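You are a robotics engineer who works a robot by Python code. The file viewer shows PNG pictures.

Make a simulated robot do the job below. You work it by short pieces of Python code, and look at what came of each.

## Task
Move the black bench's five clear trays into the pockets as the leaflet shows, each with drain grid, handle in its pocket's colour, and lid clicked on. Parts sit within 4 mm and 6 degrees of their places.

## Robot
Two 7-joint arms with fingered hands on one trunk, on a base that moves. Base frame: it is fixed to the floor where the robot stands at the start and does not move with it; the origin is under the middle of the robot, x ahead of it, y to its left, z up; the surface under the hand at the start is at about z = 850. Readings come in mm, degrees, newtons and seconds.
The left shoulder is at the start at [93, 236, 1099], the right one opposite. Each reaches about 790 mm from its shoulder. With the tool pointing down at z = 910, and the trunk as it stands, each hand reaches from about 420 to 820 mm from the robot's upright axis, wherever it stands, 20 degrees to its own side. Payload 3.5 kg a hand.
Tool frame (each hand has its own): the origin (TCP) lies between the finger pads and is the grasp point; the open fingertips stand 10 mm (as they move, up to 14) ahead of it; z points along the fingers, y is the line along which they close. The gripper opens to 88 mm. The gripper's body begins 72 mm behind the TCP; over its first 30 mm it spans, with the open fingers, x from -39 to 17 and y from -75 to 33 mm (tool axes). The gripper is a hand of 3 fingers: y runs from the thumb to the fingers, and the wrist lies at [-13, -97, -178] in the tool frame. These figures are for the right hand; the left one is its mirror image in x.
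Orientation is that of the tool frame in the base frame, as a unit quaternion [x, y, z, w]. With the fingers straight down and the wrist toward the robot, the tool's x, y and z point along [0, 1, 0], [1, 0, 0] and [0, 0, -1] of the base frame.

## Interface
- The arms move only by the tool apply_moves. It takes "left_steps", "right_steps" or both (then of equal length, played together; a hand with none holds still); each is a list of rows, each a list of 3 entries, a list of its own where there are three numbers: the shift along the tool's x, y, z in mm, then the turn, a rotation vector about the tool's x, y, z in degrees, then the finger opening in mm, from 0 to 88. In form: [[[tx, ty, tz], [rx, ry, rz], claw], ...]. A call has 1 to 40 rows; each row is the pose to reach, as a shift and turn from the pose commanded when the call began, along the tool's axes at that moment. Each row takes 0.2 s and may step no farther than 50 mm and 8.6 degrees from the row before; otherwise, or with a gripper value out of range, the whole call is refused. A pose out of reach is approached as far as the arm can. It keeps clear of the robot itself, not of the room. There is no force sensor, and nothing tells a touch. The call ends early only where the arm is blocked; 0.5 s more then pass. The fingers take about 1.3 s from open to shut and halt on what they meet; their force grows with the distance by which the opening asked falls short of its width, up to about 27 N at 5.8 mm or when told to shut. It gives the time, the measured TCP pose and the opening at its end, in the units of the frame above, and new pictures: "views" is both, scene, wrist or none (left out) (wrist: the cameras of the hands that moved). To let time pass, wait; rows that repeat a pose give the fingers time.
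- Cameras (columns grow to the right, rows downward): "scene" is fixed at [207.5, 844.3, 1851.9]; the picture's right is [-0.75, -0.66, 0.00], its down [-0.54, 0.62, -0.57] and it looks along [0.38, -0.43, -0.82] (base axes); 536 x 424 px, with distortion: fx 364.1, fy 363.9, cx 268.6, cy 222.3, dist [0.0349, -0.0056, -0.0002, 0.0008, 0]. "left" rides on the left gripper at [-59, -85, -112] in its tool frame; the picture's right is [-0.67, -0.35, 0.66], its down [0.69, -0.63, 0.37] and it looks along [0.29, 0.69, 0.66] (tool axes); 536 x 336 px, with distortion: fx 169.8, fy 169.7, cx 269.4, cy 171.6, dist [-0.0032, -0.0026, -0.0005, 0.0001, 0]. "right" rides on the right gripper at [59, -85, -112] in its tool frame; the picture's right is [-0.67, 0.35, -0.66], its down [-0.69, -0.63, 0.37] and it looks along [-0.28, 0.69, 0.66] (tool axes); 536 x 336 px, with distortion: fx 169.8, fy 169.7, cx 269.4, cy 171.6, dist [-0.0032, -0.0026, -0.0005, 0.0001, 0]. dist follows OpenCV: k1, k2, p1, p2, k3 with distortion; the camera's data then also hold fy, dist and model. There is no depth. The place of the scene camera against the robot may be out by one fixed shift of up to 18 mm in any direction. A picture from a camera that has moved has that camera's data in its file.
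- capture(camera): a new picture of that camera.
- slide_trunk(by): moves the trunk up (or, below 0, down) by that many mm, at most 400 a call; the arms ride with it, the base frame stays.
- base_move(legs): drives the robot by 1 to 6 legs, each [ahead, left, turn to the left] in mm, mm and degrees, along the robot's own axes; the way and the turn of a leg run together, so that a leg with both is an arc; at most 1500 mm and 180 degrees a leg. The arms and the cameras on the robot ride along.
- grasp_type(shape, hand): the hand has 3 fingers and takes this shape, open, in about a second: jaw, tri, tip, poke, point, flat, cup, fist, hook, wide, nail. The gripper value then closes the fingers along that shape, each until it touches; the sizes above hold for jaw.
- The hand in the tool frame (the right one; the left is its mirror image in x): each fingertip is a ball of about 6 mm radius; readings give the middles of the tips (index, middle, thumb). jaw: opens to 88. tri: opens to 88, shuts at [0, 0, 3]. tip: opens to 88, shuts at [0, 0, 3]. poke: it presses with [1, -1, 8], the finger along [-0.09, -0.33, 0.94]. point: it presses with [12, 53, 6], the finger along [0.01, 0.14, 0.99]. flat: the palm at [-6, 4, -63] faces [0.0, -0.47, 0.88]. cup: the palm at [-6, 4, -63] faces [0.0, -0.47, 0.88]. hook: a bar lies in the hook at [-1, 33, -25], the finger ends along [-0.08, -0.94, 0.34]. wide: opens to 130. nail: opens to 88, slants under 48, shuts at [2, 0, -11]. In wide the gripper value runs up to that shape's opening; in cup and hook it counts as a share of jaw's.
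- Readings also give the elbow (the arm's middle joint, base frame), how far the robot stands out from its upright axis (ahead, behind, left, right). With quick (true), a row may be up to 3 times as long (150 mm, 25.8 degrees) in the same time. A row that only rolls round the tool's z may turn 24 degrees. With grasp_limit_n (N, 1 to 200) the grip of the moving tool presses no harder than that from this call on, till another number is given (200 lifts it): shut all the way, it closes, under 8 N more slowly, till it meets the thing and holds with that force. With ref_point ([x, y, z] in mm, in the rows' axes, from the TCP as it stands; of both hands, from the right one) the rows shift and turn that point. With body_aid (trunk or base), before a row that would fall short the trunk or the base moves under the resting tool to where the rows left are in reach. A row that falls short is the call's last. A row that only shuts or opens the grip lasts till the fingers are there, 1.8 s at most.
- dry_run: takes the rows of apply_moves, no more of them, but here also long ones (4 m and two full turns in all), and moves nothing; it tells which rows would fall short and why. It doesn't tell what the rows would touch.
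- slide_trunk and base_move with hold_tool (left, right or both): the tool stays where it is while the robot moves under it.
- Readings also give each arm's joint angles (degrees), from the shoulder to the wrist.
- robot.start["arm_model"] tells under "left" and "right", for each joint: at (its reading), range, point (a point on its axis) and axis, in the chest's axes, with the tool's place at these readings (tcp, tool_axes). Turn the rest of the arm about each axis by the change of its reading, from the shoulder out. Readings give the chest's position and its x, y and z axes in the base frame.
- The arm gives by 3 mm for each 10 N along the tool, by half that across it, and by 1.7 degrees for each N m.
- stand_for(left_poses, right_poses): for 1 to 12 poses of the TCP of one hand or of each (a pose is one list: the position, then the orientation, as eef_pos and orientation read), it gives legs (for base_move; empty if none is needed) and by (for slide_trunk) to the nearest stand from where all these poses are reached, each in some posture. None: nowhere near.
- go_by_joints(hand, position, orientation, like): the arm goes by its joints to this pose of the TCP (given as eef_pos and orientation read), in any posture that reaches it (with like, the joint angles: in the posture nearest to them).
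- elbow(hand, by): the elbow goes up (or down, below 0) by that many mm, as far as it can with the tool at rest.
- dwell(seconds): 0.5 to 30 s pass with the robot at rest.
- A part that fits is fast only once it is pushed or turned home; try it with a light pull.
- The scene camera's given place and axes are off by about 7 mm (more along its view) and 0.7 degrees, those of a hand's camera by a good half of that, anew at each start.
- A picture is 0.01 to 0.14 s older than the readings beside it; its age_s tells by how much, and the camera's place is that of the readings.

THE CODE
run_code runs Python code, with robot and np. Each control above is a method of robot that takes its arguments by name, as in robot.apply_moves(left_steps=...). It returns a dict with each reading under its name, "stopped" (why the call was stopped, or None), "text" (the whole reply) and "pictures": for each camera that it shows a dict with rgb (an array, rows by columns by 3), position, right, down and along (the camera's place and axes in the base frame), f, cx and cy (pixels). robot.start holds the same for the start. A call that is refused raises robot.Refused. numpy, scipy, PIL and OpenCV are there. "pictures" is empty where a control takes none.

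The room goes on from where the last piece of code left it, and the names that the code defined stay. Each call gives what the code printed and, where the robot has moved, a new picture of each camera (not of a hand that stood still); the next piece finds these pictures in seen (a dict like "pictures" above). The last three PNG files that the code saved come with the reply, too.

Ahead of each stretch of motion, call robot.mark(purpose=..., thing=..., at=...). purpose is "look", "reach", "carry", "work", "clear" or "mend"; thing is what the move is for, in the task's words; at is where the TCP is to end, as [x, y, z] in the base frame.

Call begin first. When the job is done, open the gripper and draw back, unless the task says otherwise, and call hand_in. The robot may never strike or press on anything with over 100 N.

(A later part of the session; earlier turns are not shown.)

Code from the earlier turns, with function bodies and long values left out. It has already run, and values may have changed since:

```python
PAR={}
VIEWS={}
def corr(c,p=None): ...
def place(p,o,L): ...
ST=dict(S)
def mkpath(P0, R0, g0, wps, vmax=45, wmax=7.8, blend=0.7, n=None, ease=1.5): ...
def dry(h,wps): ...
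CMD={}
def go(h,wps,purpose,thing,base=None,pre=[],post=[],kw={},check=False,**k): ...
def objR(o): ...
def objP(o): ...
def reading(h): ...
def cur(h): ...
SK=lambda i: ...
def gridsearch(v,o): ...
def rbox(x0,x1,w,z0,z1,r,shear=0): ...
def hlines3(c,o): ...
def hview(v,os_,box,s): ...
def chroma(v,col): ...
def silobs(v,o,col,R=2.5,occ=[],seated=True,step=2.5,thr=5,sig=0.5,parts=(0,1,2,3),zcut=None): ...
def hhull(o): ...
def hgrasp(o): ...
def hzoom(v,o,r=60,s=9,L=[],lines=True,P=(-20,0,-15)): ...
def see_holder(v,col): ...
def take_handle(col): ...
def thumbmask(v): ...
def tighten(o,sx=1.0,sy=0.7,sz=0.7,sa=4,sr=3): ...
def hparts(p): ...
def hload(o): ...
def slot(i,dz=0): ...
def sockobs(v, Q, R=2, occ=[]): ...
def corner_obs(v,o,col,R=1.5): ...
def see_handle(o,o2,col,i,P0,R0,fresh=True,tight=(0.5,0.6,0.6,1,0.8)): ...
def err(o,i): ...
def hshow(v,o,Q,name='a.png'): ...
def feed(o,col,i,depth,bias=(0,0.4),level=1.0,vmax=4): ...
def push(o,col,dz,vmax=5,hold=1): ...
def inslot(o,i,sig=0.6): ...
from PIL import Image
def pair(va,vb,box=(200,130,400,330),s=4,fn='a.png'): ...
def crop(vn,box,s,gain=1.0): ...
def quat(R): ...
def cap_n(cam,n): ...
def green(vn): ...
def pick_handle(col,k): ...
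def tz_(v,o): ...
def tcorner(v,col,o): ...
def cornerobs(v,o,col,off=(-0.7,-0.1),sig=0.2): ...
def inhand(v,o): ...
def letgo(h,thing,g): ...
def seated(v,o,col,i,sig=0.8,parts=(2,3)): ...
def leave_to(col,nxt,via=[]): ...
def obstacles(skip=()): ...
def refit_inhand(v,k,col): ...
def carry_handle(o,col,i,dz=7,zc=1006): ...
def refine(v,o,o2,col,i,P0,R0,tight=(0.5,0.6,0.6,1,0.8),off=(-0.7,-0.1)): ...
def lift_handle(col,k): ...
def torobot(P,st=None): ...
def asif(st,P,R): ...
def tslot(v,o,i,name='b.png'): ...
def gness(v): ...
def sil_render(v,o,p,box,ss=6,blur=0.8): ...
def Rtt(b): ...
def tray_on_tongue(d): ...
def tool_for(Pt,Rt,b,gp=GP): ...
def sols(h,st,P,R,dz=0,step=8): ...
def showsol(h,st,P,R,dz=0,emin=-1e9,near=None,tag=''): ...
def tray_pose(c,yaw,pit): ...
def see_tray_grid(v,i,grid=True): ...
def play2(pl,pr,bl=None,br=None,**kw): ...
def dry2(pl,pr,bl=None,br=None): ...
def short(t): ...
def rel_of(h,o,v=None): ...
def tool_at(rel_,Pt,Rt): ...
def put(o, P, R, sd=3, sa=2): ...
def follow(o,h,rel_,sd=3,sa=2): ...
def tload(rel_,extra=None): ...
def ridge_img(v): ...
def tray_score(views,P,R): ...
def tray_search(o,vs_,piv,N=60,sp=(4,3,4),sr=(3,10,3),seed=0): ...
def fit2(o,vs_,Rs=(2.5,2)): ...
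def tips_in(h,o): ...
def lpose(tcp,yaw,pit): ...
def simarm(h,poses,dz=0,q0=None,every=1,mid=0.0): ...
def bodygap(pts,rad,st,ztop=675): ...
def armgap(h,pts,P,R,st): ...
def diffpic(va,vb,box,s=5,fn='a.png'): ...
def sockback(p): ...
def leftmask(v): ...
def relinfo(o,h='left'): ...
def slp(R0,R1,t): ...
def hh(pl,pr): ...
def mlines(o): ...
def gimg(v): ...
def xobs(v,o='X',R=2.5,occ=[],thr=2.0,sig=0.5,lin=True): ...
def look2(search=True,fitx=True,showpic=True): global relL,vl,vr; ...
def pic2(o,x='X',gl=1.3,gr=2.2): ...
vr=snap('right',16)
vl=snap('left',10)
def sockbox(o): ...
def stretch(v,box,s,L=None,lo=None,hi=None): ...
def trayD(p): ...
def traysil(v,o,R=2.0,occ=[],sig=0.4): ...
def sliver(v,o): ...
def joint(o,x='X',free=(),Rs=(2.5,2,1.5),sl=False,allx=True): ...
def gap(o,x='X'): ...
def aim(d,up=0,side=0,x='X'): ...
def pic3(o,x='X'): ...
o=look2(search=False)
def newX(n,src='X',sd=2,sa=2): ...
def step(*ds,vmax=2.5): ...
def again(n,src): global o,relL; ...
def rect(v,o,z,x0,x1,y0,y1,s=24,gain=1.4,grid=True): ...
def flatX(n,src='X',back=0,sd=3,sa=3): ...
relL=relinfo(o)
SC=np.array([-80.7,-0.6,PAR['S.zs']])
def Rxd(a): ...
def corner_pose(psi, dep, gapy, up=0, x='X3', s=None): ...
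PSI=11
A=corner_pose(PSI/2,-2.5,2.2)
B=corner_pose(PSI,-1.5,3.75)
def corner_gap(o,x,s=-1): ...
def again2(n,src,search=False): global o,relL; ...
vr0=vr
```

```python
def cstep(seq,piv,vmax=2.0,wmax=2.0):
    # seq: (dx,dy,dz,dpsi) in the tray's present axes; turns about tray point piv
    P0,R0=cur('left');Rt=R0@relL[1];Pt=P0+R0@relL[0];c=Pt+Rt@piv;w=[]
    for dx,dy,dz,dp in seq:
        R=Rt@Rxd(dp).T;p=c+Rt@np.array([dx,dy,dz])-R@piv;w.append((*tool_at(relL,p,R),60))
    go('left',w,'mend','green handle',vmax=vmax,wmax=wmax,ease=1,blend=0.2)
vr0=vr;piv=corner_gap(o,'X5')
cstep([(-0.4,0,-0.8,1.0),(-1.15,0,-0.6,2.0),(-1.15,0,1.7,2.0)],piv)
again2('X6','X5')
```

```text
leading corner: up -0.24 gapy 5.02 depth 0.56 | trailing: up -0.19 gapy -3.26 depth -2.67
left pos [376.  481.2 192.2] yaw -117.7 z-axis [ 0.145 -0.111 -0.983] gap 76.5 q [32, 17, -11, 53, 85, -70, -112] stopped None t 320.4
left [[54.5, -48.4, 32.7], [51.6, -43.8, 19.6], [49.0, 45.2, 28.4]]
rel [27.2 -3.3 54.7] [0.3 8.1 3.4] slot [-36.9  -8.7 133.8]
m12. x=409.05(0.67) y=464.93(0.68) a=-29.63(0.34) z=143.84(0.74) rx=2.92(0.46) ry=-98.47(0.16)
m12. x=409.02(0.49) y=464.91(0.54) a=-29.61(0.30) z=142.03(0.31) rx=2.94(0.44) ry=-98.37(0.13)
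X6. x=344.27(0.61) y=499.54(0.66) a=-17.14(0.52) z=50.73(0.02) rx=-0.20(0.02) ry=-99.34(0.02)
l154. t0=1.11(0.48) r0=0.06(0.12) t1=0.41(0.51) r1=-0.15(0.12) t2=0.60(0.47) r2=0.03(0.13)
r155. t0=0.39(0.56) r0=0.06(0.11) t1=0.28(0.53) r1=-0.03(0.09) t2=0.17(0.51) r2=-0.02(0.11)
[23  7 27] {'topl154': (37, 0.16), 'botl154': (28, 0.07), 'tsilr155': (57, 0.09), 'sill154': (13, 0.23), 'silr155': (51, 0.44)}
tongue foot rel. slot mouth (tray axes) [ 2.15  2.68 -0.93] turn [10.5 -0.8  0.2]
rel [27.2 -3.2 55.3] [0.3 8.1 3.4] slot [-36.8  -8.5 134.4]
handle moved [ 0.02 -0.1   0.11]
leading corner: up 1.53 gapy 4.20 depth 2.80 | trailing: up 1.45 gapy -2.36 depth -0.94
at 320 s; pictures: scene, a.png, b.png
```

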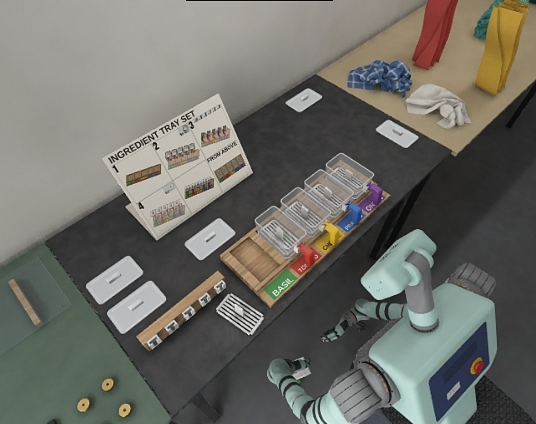

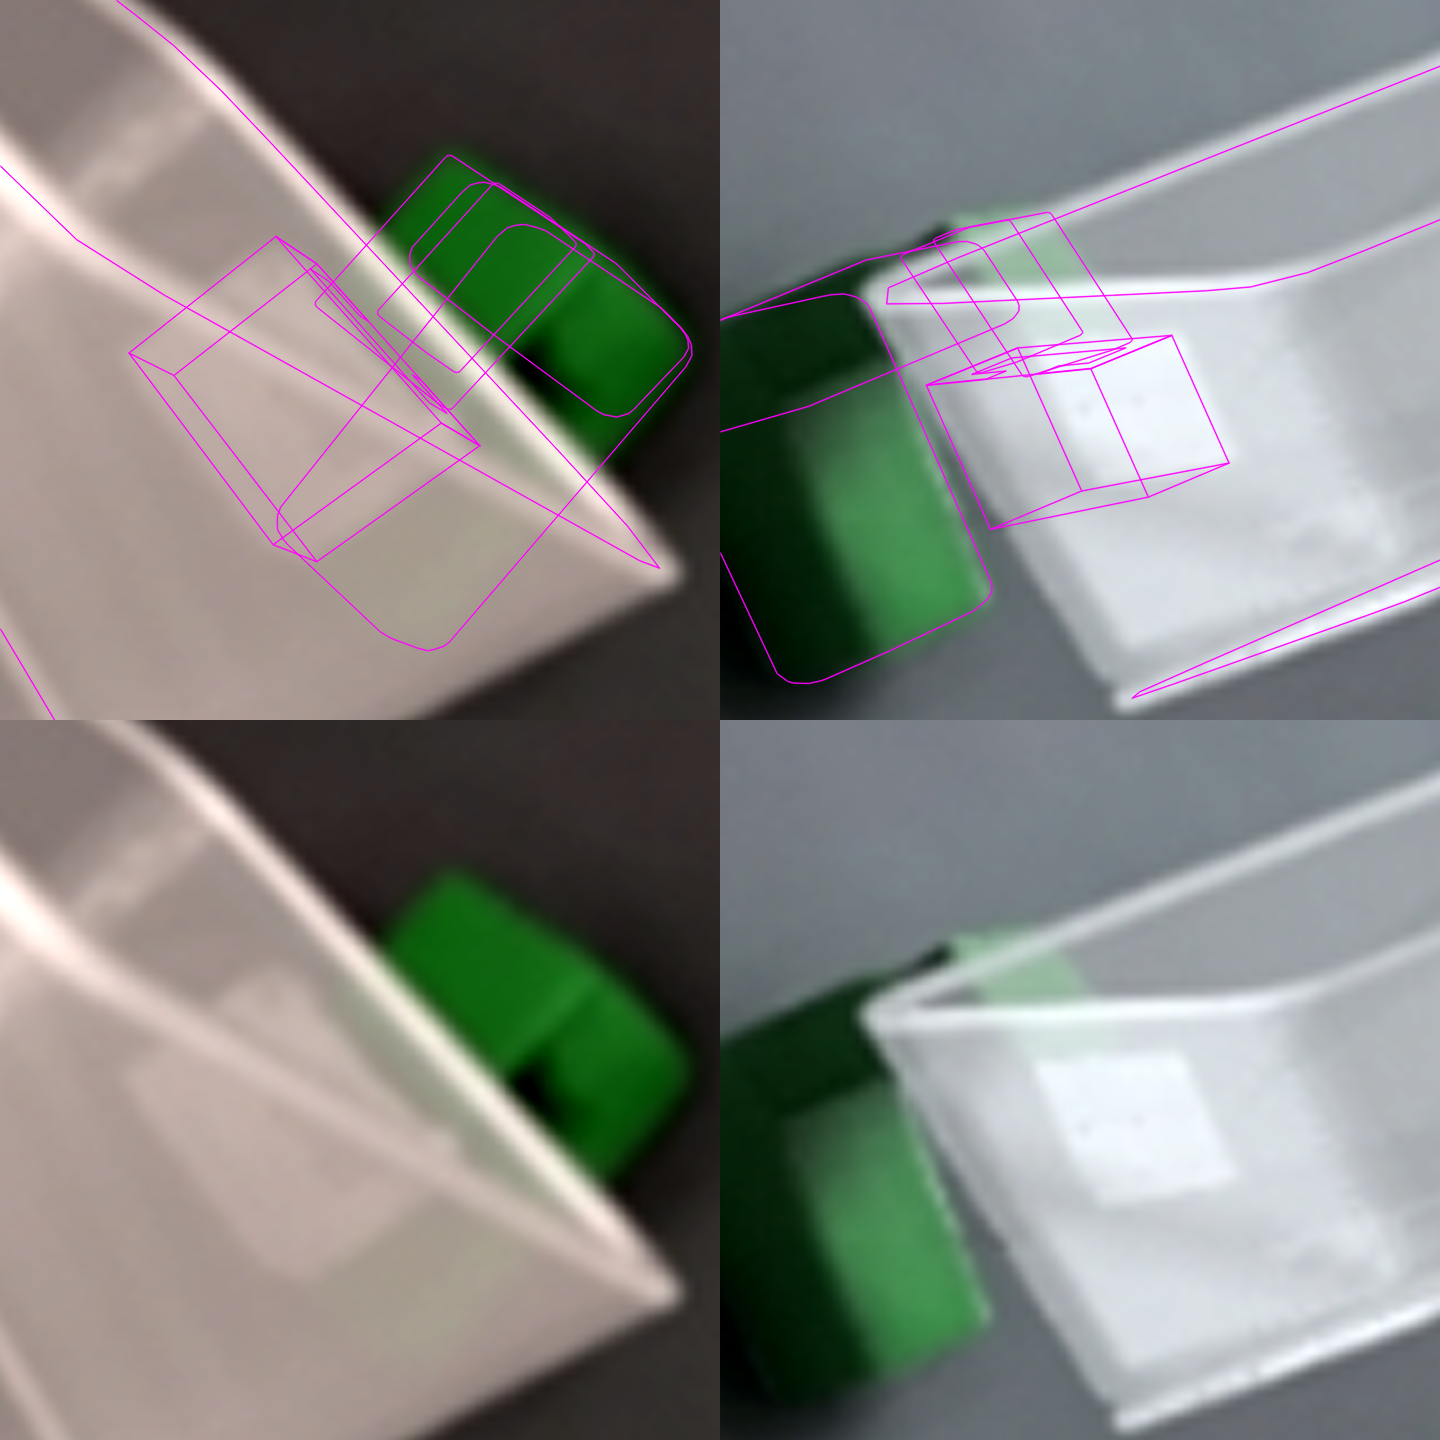

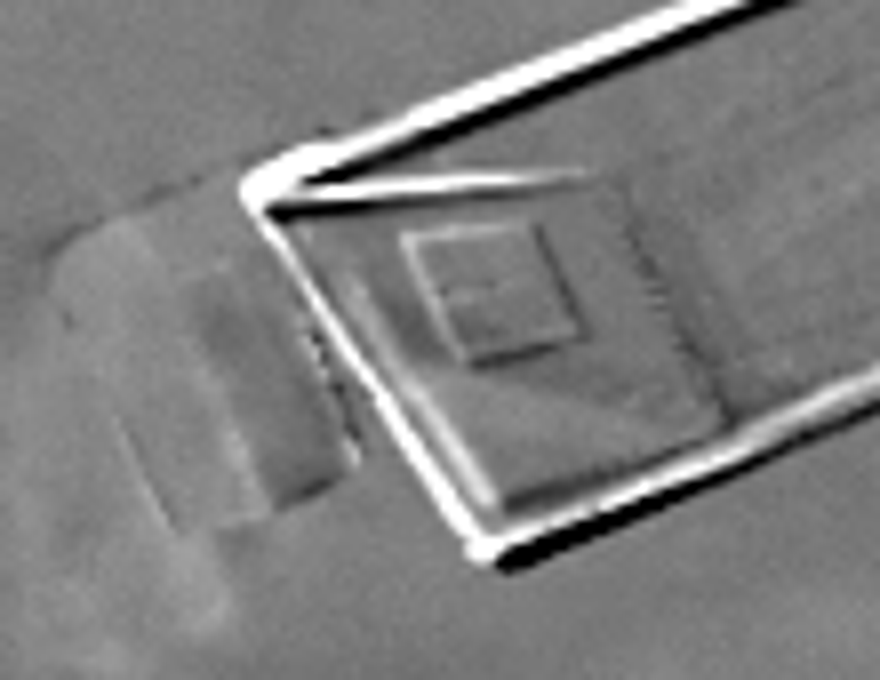

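```python
vr0=vr;piv=corner_gap(o,'X6')
cstep([(0.05,4.3,0.3,-1.0),(0.1,4.6,0.5,-5.5),(0.15,4.6,0.7,-10.5)],piv,vmax=2.2,wmax=2.2)
again2('X7','X6')
```

```text
leading corner: up 1.53 gapy 4.20 depth 2.80 | trailing: up 1.45 gapy -2.36 depth -0.94
left pos [378.7 491.6 192.5] yaw -107.3 z-axis [ 0.157 -0.106 -0.982] gap 76.4 q [28, 16, -7, 56, 87, -65, -110] stopped None t 322.4
left [[54.9, -48.8, 33.8], [51.6, -43.8, 19.5], [49.1, 45.1, 28.5]]
rel [27.2 -3.3 54.8] [0.4 8.2 3.4] slot [-36.6  -8.7 134. ]
m13. x=413.85(0.67) y=480.68(0.68) a=-17.55(0.34) z=143.08(0.74) rx=0.44(0.46) ry=-98.89(0.16)
m13. x=413.44(0.51) y=480.30(0.53) a=-17.67(0.33) z=142.20(0.31) rx=0.51(0.44) ry=-98.81(0.13)
X7. x=345.36(0.64) y=501.63(0.64) a=-17.77(0.49) z=50.72(0.02) rx=-0.20(0.02) ry=-99.34(0.02)
l156. t0=0.21(0.48) r0=-0.02(0.13) t1=-0.02(0.52) r1=-0.07(0.12) t2=0.22(0.46) r2=-0.01(0.13)
r157. t0=0.28(0.53) r0=0.03(0.12) t1=0.38(0.53) r1=-0.00(0.09) t2=0.29(0.50) r2=0.02(0.11)
[24  9 25] {'topl156': (37, 0.19), 'botl156': (28, 0.14), 'tsilr157': (58, 0.15), 'sill156': (11, 0.19), 'silr157': (70, 0.79)}
tongue foot rel. slot mouth (tray axes) [ 2.14 -0.61 -2.85] turn [-0.5 -0.5  0.5]
rel [27.3 -3.2 55. ] [0.4 8.2 3.4] slot [-36.6  -8.7 134.2]
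handle moved [-0.07  2.03 -0.41]
leading corner: up 1.57 gapy 0.74 depth 2.76 | trailing: up 1.39 gapy 0.76 depth 2.94
at 322 s; pictures: scene, left, a.png, b.png
```

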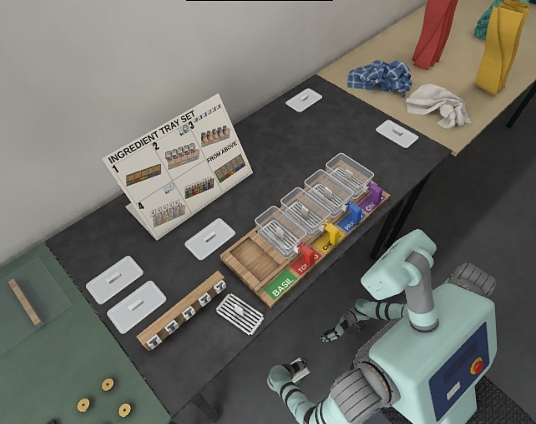

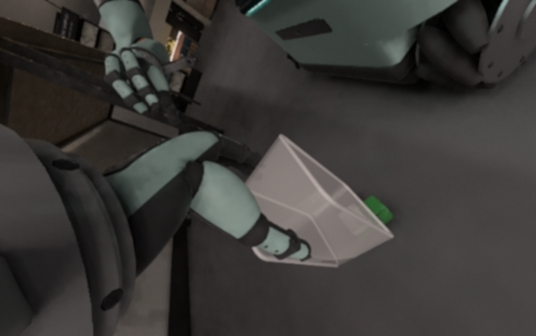

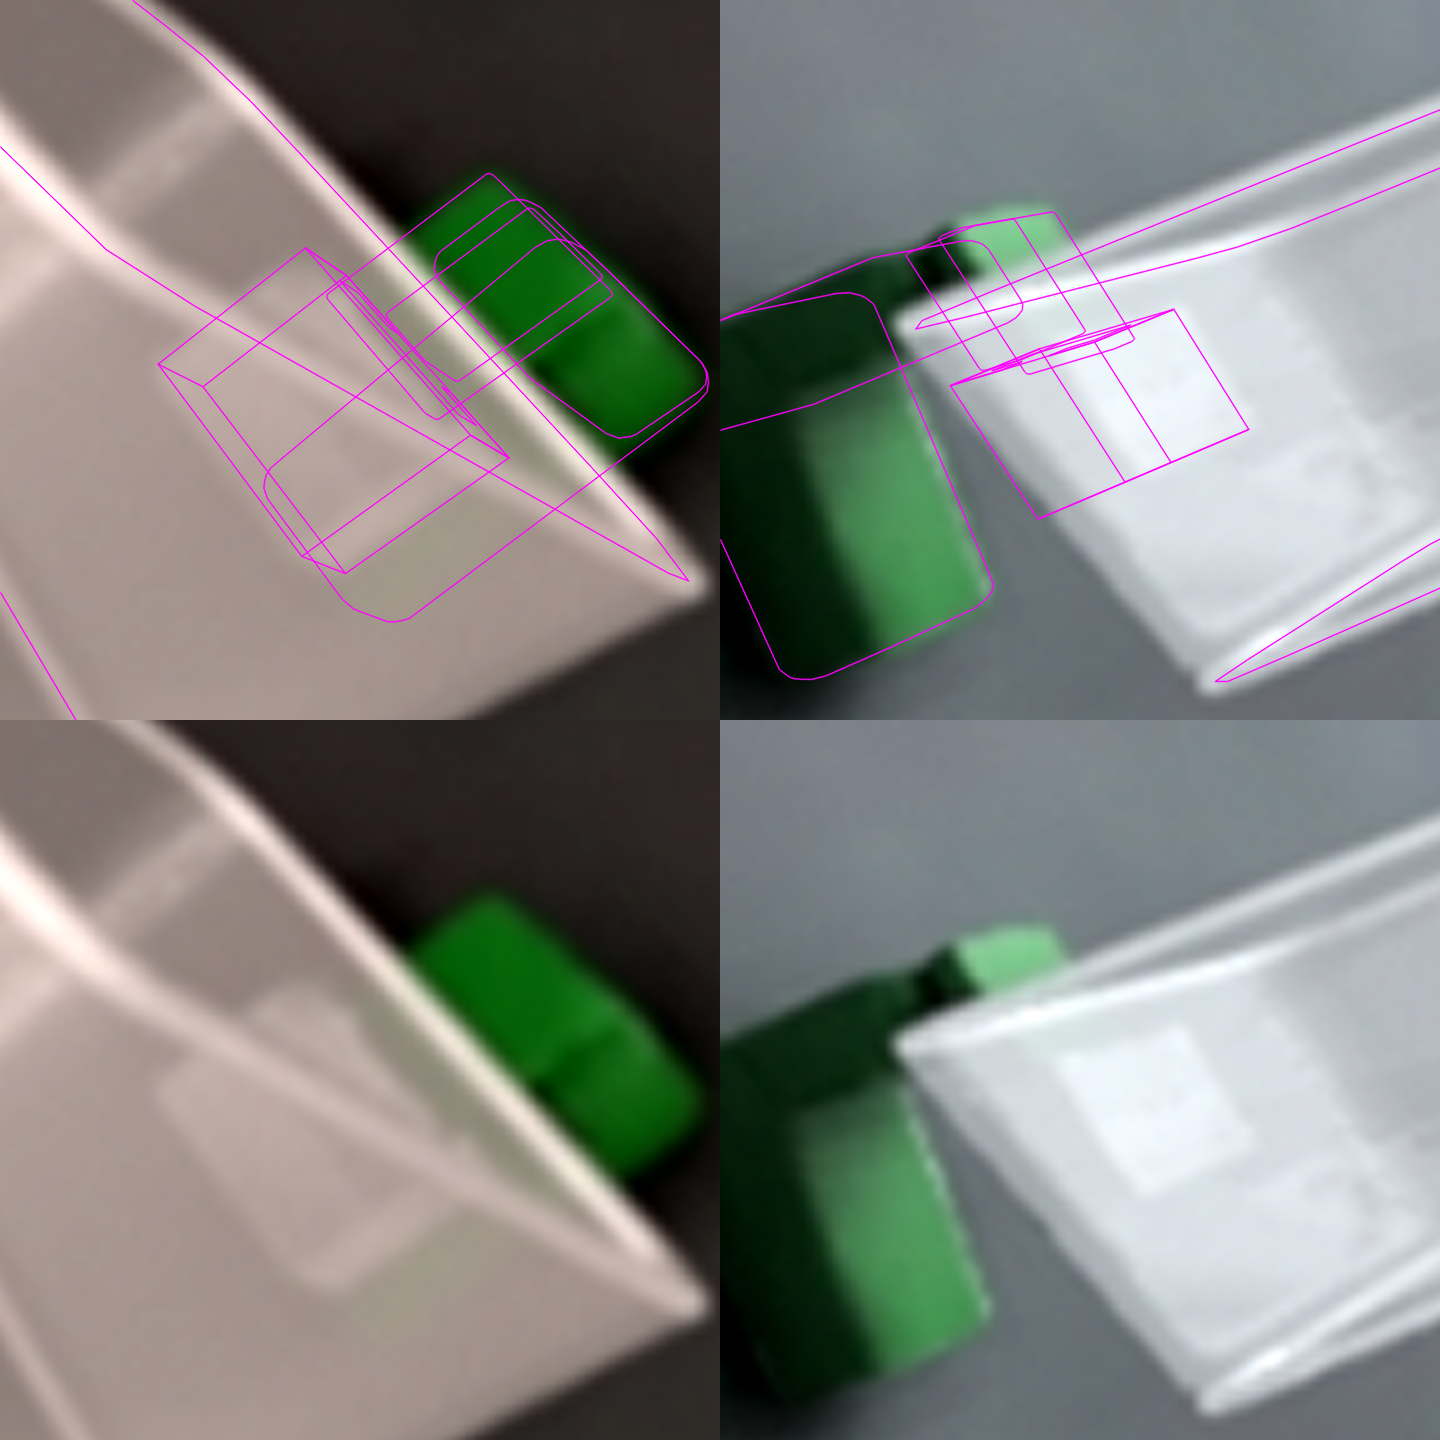

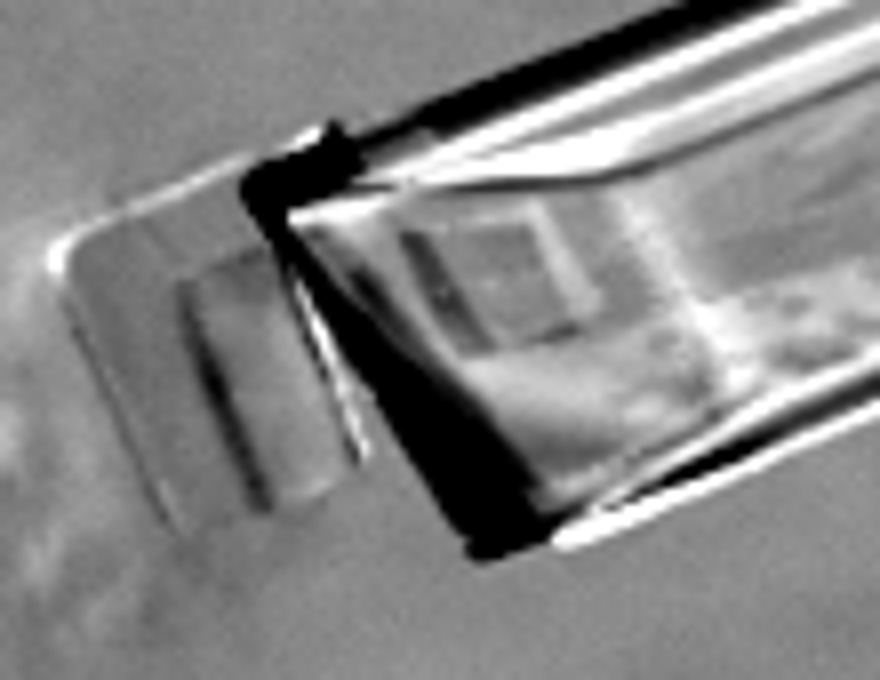

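```python
vr0=vr
step((0.1,-0.6,0.8),(0.2,-0.6,8.0),vmax=2.5)
again2('X8','X7')
```

```text
left pos [371.2 491.8 192.3] yaw -107.3 z-axis [ 0.159 -0.106 -0.982] gap 76.4 q [27, 16, -7, 57, 86, -64, -110] stopped None t 323.7
moved [ 2.  -1.1  6.6]
left [[55.0, -48.8, 33.3], [51.6, -43.7, 19.1], [49.0, 45.1, 28.8]]
rel [27.8 -3.1 54.5] [0.8 8.8 3.5] slot [-35.2  -9.2 134.3]
m14. x=406.90(0.67) y=481.09(0.67) a=-18.27(0.34) z=143.47(0.74) rx=0.79(0.47) ry=-99.32(0.16)
m14. x=406.57(0.50) y=480.87(0.52) a=-18.41(0.33) z=141.97(0.35) rx=0.89(0.45) ry=-99.27(0.13)
X8. x=345.71(0.65) y=501.98(0.65) a=-18.02(0.53) z=50.73(0.02) rx=-0.20(0.02) ry=-99.34(0.02)
l158. t0=0.68(0.48) r0=-0.02(0.13) t1=-0.05(0.52) r1=-0.10(0.12) t2=0.55(0.46) r2=-0.03(0.13)
r159. t0=0.28(0.54) r0=0.06(0.12) t1=0.44(0.53) r1=-0.01(0.09) t2=0.36(0.49) r2=0.01(0.11)
[23  9 27] {'topl158': (38, 0.13), 'botl158': (28, 0.12), 'tsilr159': (59, 0.13), 'sill158': (5, 0.66), 'silr159': (63, 0.5)}
tongue foot rel. slot mouth (tray axes) [ 1.71  0.57 -9.1 ] turn [-0.2 -0.1  0.7]
rel [27.9 -3.  54.9] [0.8 8.8 3.5] slot [-35.1  -9.  134.7]
handle moved [-0.04  0.34 -0.22]
leading corner: up 1.17 gapy 1.92 depth 9.06 | trailing: up 0.93 gapy -0.42 depth 9.14
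at 324 s; pictures: scene, left, a.png, b.png
```

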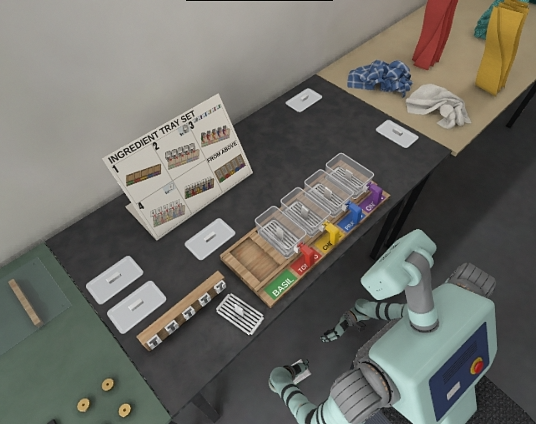

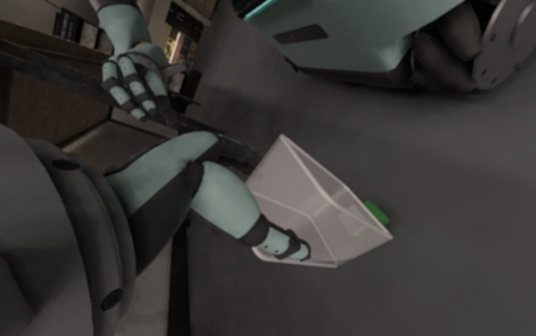

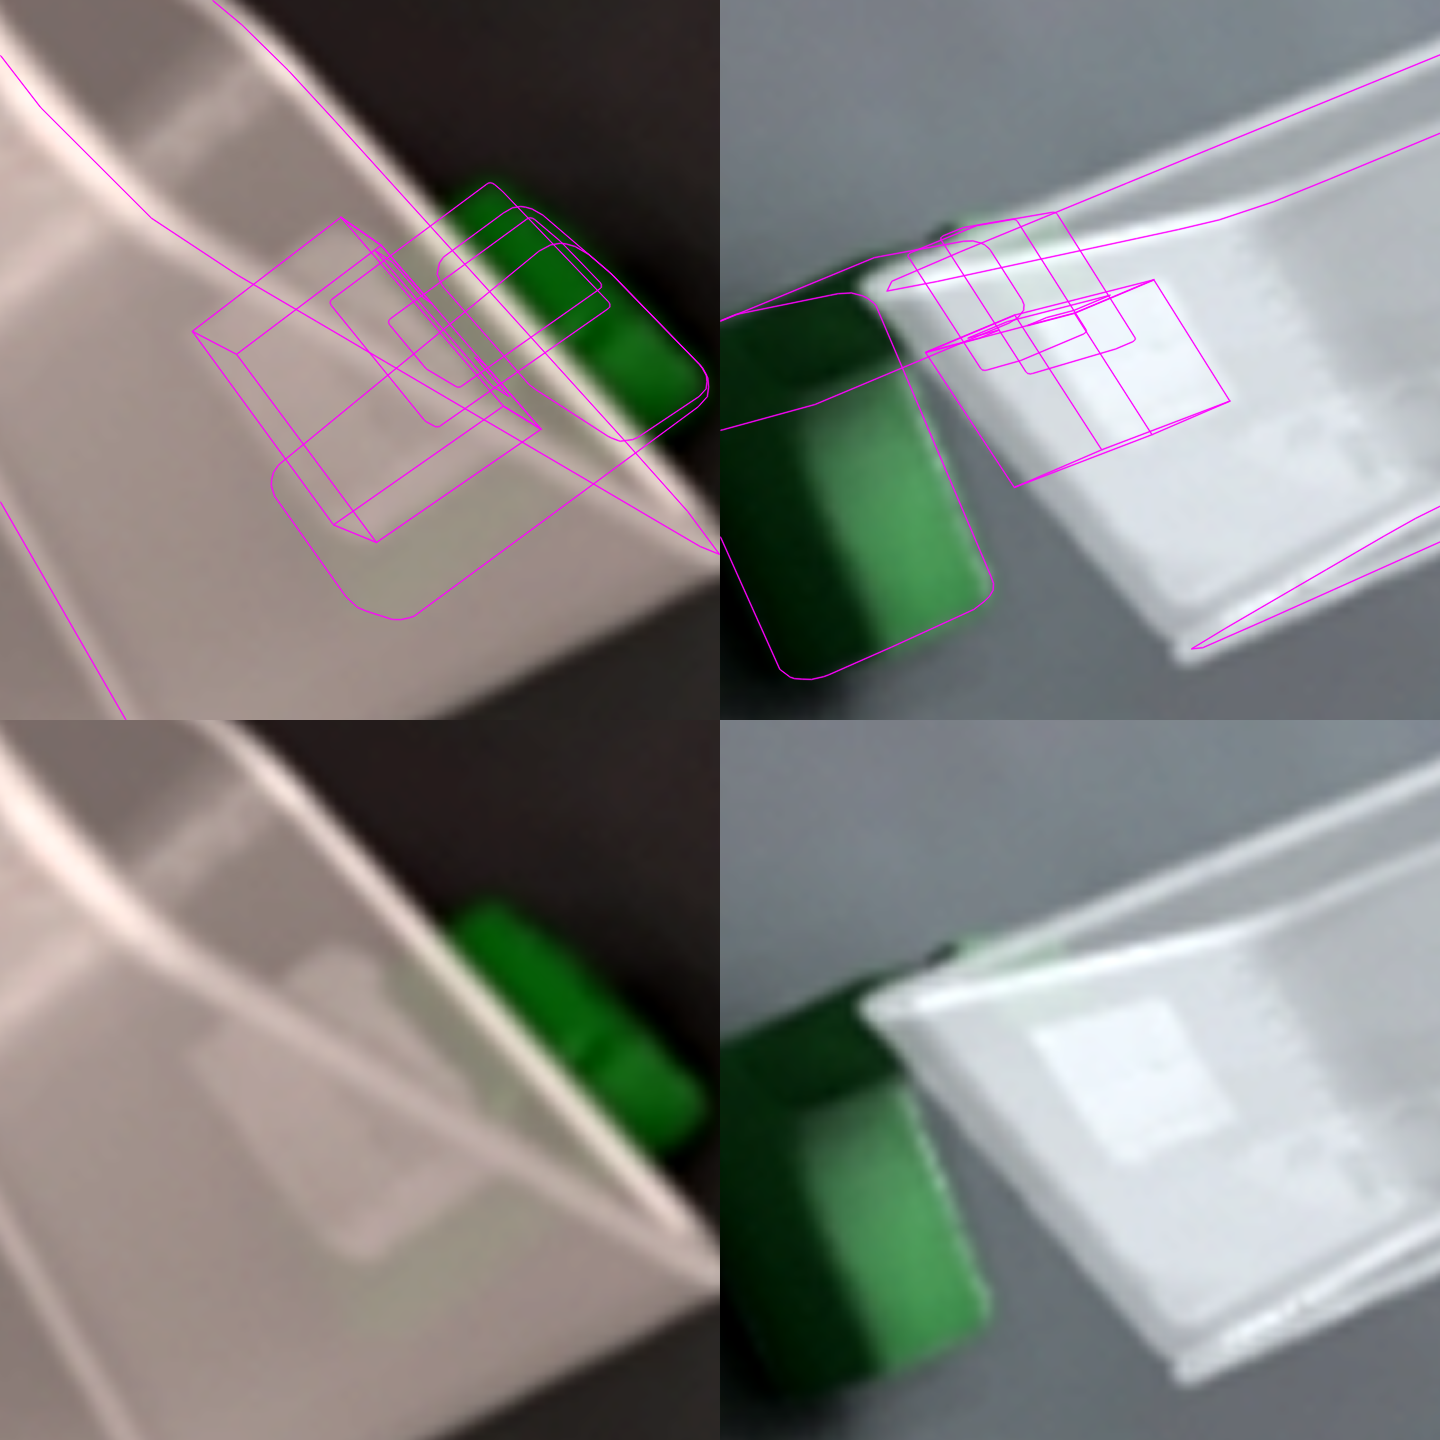

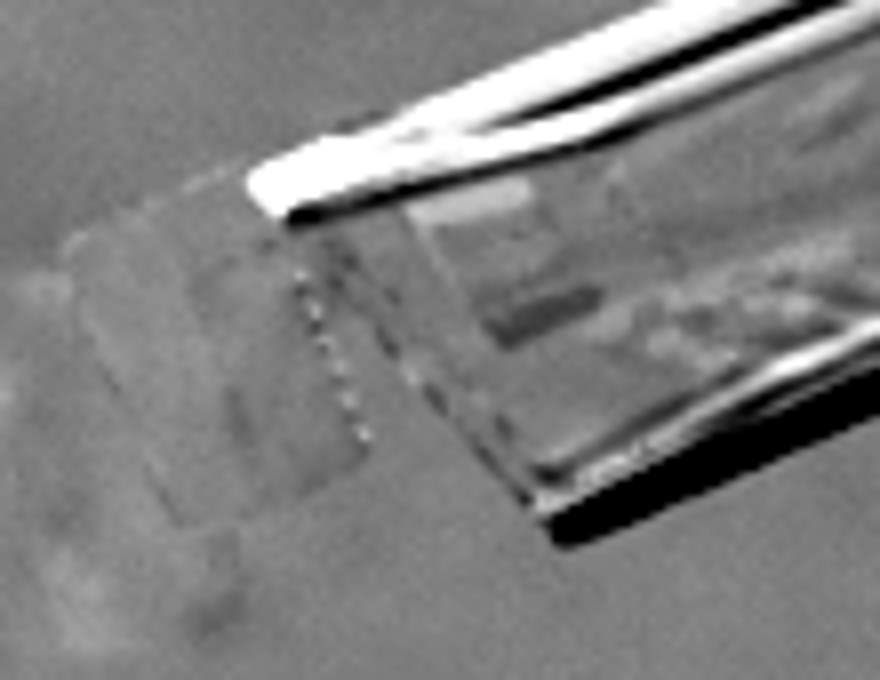

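```python
vr0=vr
step((0.1,0.4,14.5),vmax=3.5)
again2('X9','X8')
```

```text
left pos [357.1 497.9 190. ] yaw -107.2 z-axis [ 0.159 -0.106 -0.982] gap 76.4 q [25, 16, -7, 58, 87, -64, -111] stopped None t 325.3
moved [ 1.5  1.8 14.9]
left [[55.1, -48.8, 33.6], [51.6, -43.8, 19.5], [50.4, 44.8, 28.7]]
rel [28.3 -3.2 54.4] [0.6 9.2 3.5] slot [-34.1  -9.  134.7]
m15. x=393.78(0.67) y=487.28(0.67) a=-17.88(0.35) z=141.66(0.74) rx=0.61(0.48) ry=-99.79(0.16)
m15. x=393.46(0.51) y=486.82(0.53) a=-17.91(0.34) z=141.09(0.54) rx=0.60(0.46) ry=-99.76(0.13)
X9. x=345.68(0.72) y=503.18(0.88) a=-16.52(0.56) z=50.72(0.02) rx=-0.20(0.02) ry=-99.34(0.02)
l160. t0=0.32(0.51) r0=-0.07(0.13) t1=-0.39(0.52) r1=-0.03(0.13) t2=0.39(0.47) r2=0.02(0.13)
r161. t0=0.30(0.53) r0=0.06(0.12) t1=0.36(0.54) r1=-0.13(0.10) t2=0.46(0.49) r2=0.00(0.11)
[27  9 27] {'topl160': (38, 0.18), 'botl160': (27, 0.08), 'tsilr161': (63, 0.11), 'silr161': (59, 0.4)}
tongue foot rel. slot mouth (tray axes) [  0.66   1.11 -22.29] turn [0.9 0.4 0.3]
rel [28.3 -3.2 54.6] [0.6 9.2 3.5] slot [-34.1  -8.9 134.9]
handle moved [0.07 1.8  0.41]
leading corner: up 0.05 gapy 2.46 depth 22.45 | trailing: up -0.05 gapy -0.96 depth 22.13
at 325 s; pictures: scene, left, a.png, b.png
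```

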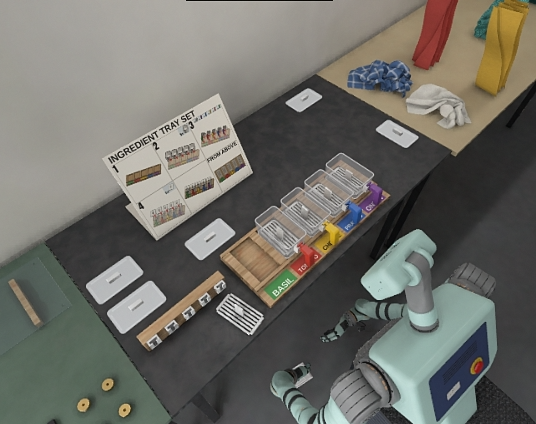

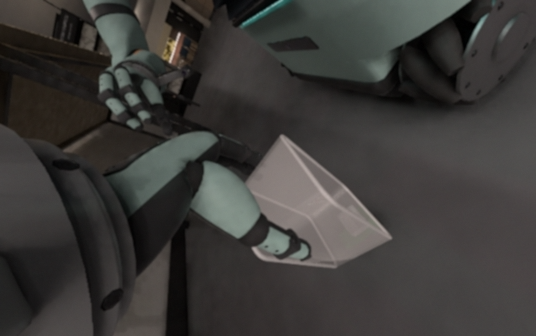

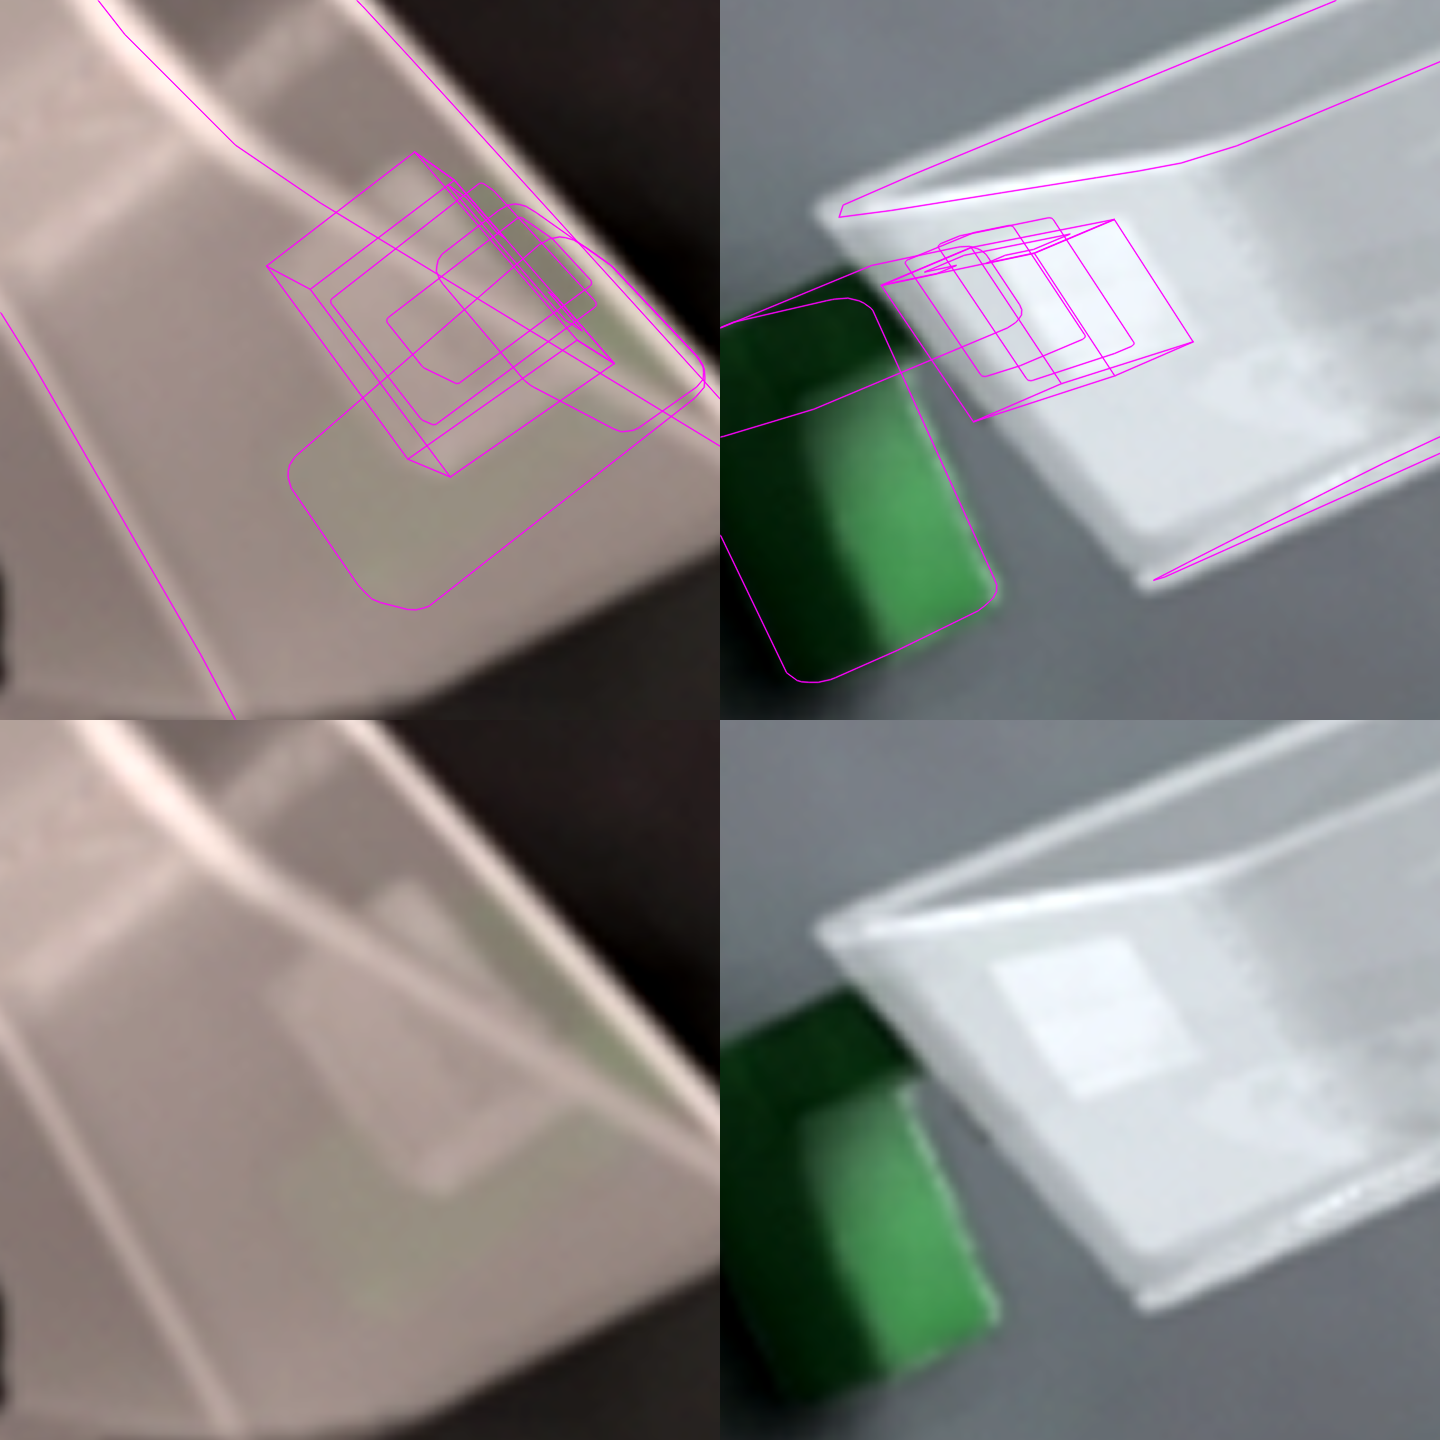

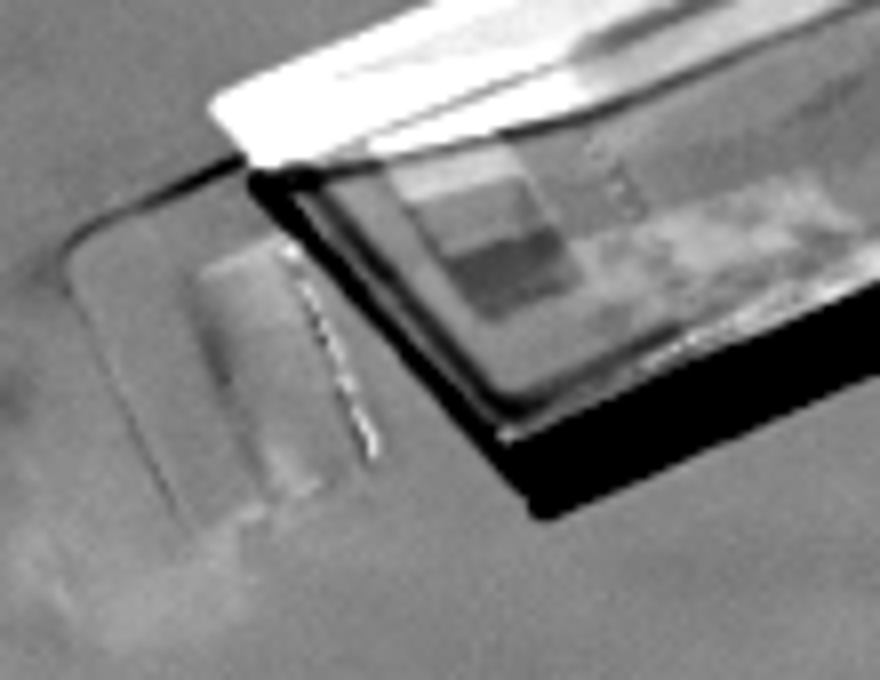

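```python
P0,R0=cur('left');yw=PAR[o+'.a']
print({k:v for k,v in ST.items() if 'stands' in k or 'robot' in k or 'trunk' in k})
w=[(*lpose(P0+[0,0,12],yw,99.0),60),(*lpose(P0+[8,-2,40],yw,93),60),(*lpose(P0+[12,-3,75],yw+2,86),60)]
ps=mkpath(P0,R0,60,w,vmax=10,wmax=2.2,ease=2.5,blend=0.8);print(len(ps),dry('left',ps))
vr0=vr
go('left',w,'mend','green handle',vmax=10,wmax=2.2,ease=2.5,blend=0.8)
o=look2(search=True)
def inslotX(n,o,dep=21.5): put(n,place(PAR,o,SC+[0,0,26-dep]),objR(o),1.5,2)
inslotX('XA',o);joint(o,'XA',allx=False);relL=relinfo(o);pic3(o,'XA')
Image.fromarray(np.vstack([VIEWS[vl]['rgb'],VIEWS[vr]['rgb']])).resize((1072,1344),Image.BICUBIC).save('b.png')
```

```text
{'trunk travel left (down, up)': [0.0, 454.0], 'robot x, y, heading': [-53.4, 376.8, -10.1], 'stands out': [441.0, 264.0, 371.0, 316.0]}
11 every row is in reach
left pos [370.9 496.  265.2] yaw -104.7 z-axis [-0.062 -0.046 -0.997] gap 76.3 q [25, 24, -13, 77, 89, -80, -75] stopped None t 327.9
[(577, [0.5, 0.8, -0.3, -0.0, -0.8, -0.1]), (576, [0.8, 1.3, 0.1, -0.3, -1.0, 0.1]), (574, [-1.0, 0.8, -0.4, -0.2, -1.1, 0.2])]
left [[55.3, -47.1, 34.1], [51.7, -43.8, 19.7], [49.7, 45.1, 29.3]]
rel [29.5 -3.2 54. ] [ 0.7 10.2  3.6] slot [-31.5  -9.3 135.4]
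m16. x=396.74(0.67) y=487.87(0.70) a=-15.82(0.33) z=209.92(0.75) rx=-0.09(0.43) ry=-87.51(0.16)
m16. x=396.08(0.48) y=487.35(0.55) a=-15.86(0.33) z=209.11(0.56) rx=-0.14(0.41) ry=-87.47(0.13)
XA. x=328.98(0.70) y=508.21(1.19) a=-13.25(1.21) z=132.16(0.96) rx=-2.68(1.35) ry=-86.42(0.55)
l162. t0=0.59(0.52) r0=-0.03(0.13) t1=-0.03(0.53) r1=-0.06(0.13) t2=0.23(0.49) r2=0.01(0.14)
r163. t0=0.65(0.55) r0=0.13(0.12) t1=0.64(0.53) r1=-0.23(0.11) t2=0.43(0.49) r2=0.05(0.12)
[25  9 22] {'topl162': (36, 0.14), 'botl162': (28, 0.09), 'tsilr163': (56, 0.13), 'silr163': (56, 0.52)}
tongue foot rel. slot mouth (tray axes) [  0.94   2.16 -20.57] turn [0.9 1.  1.7]
rel [29.6 -3.2 54.4] [ 0.7 10.2  3.6] slot [-31.5  -9.2 135.8]
at 328 s; pictures: scene, left, a.png, b.png
```

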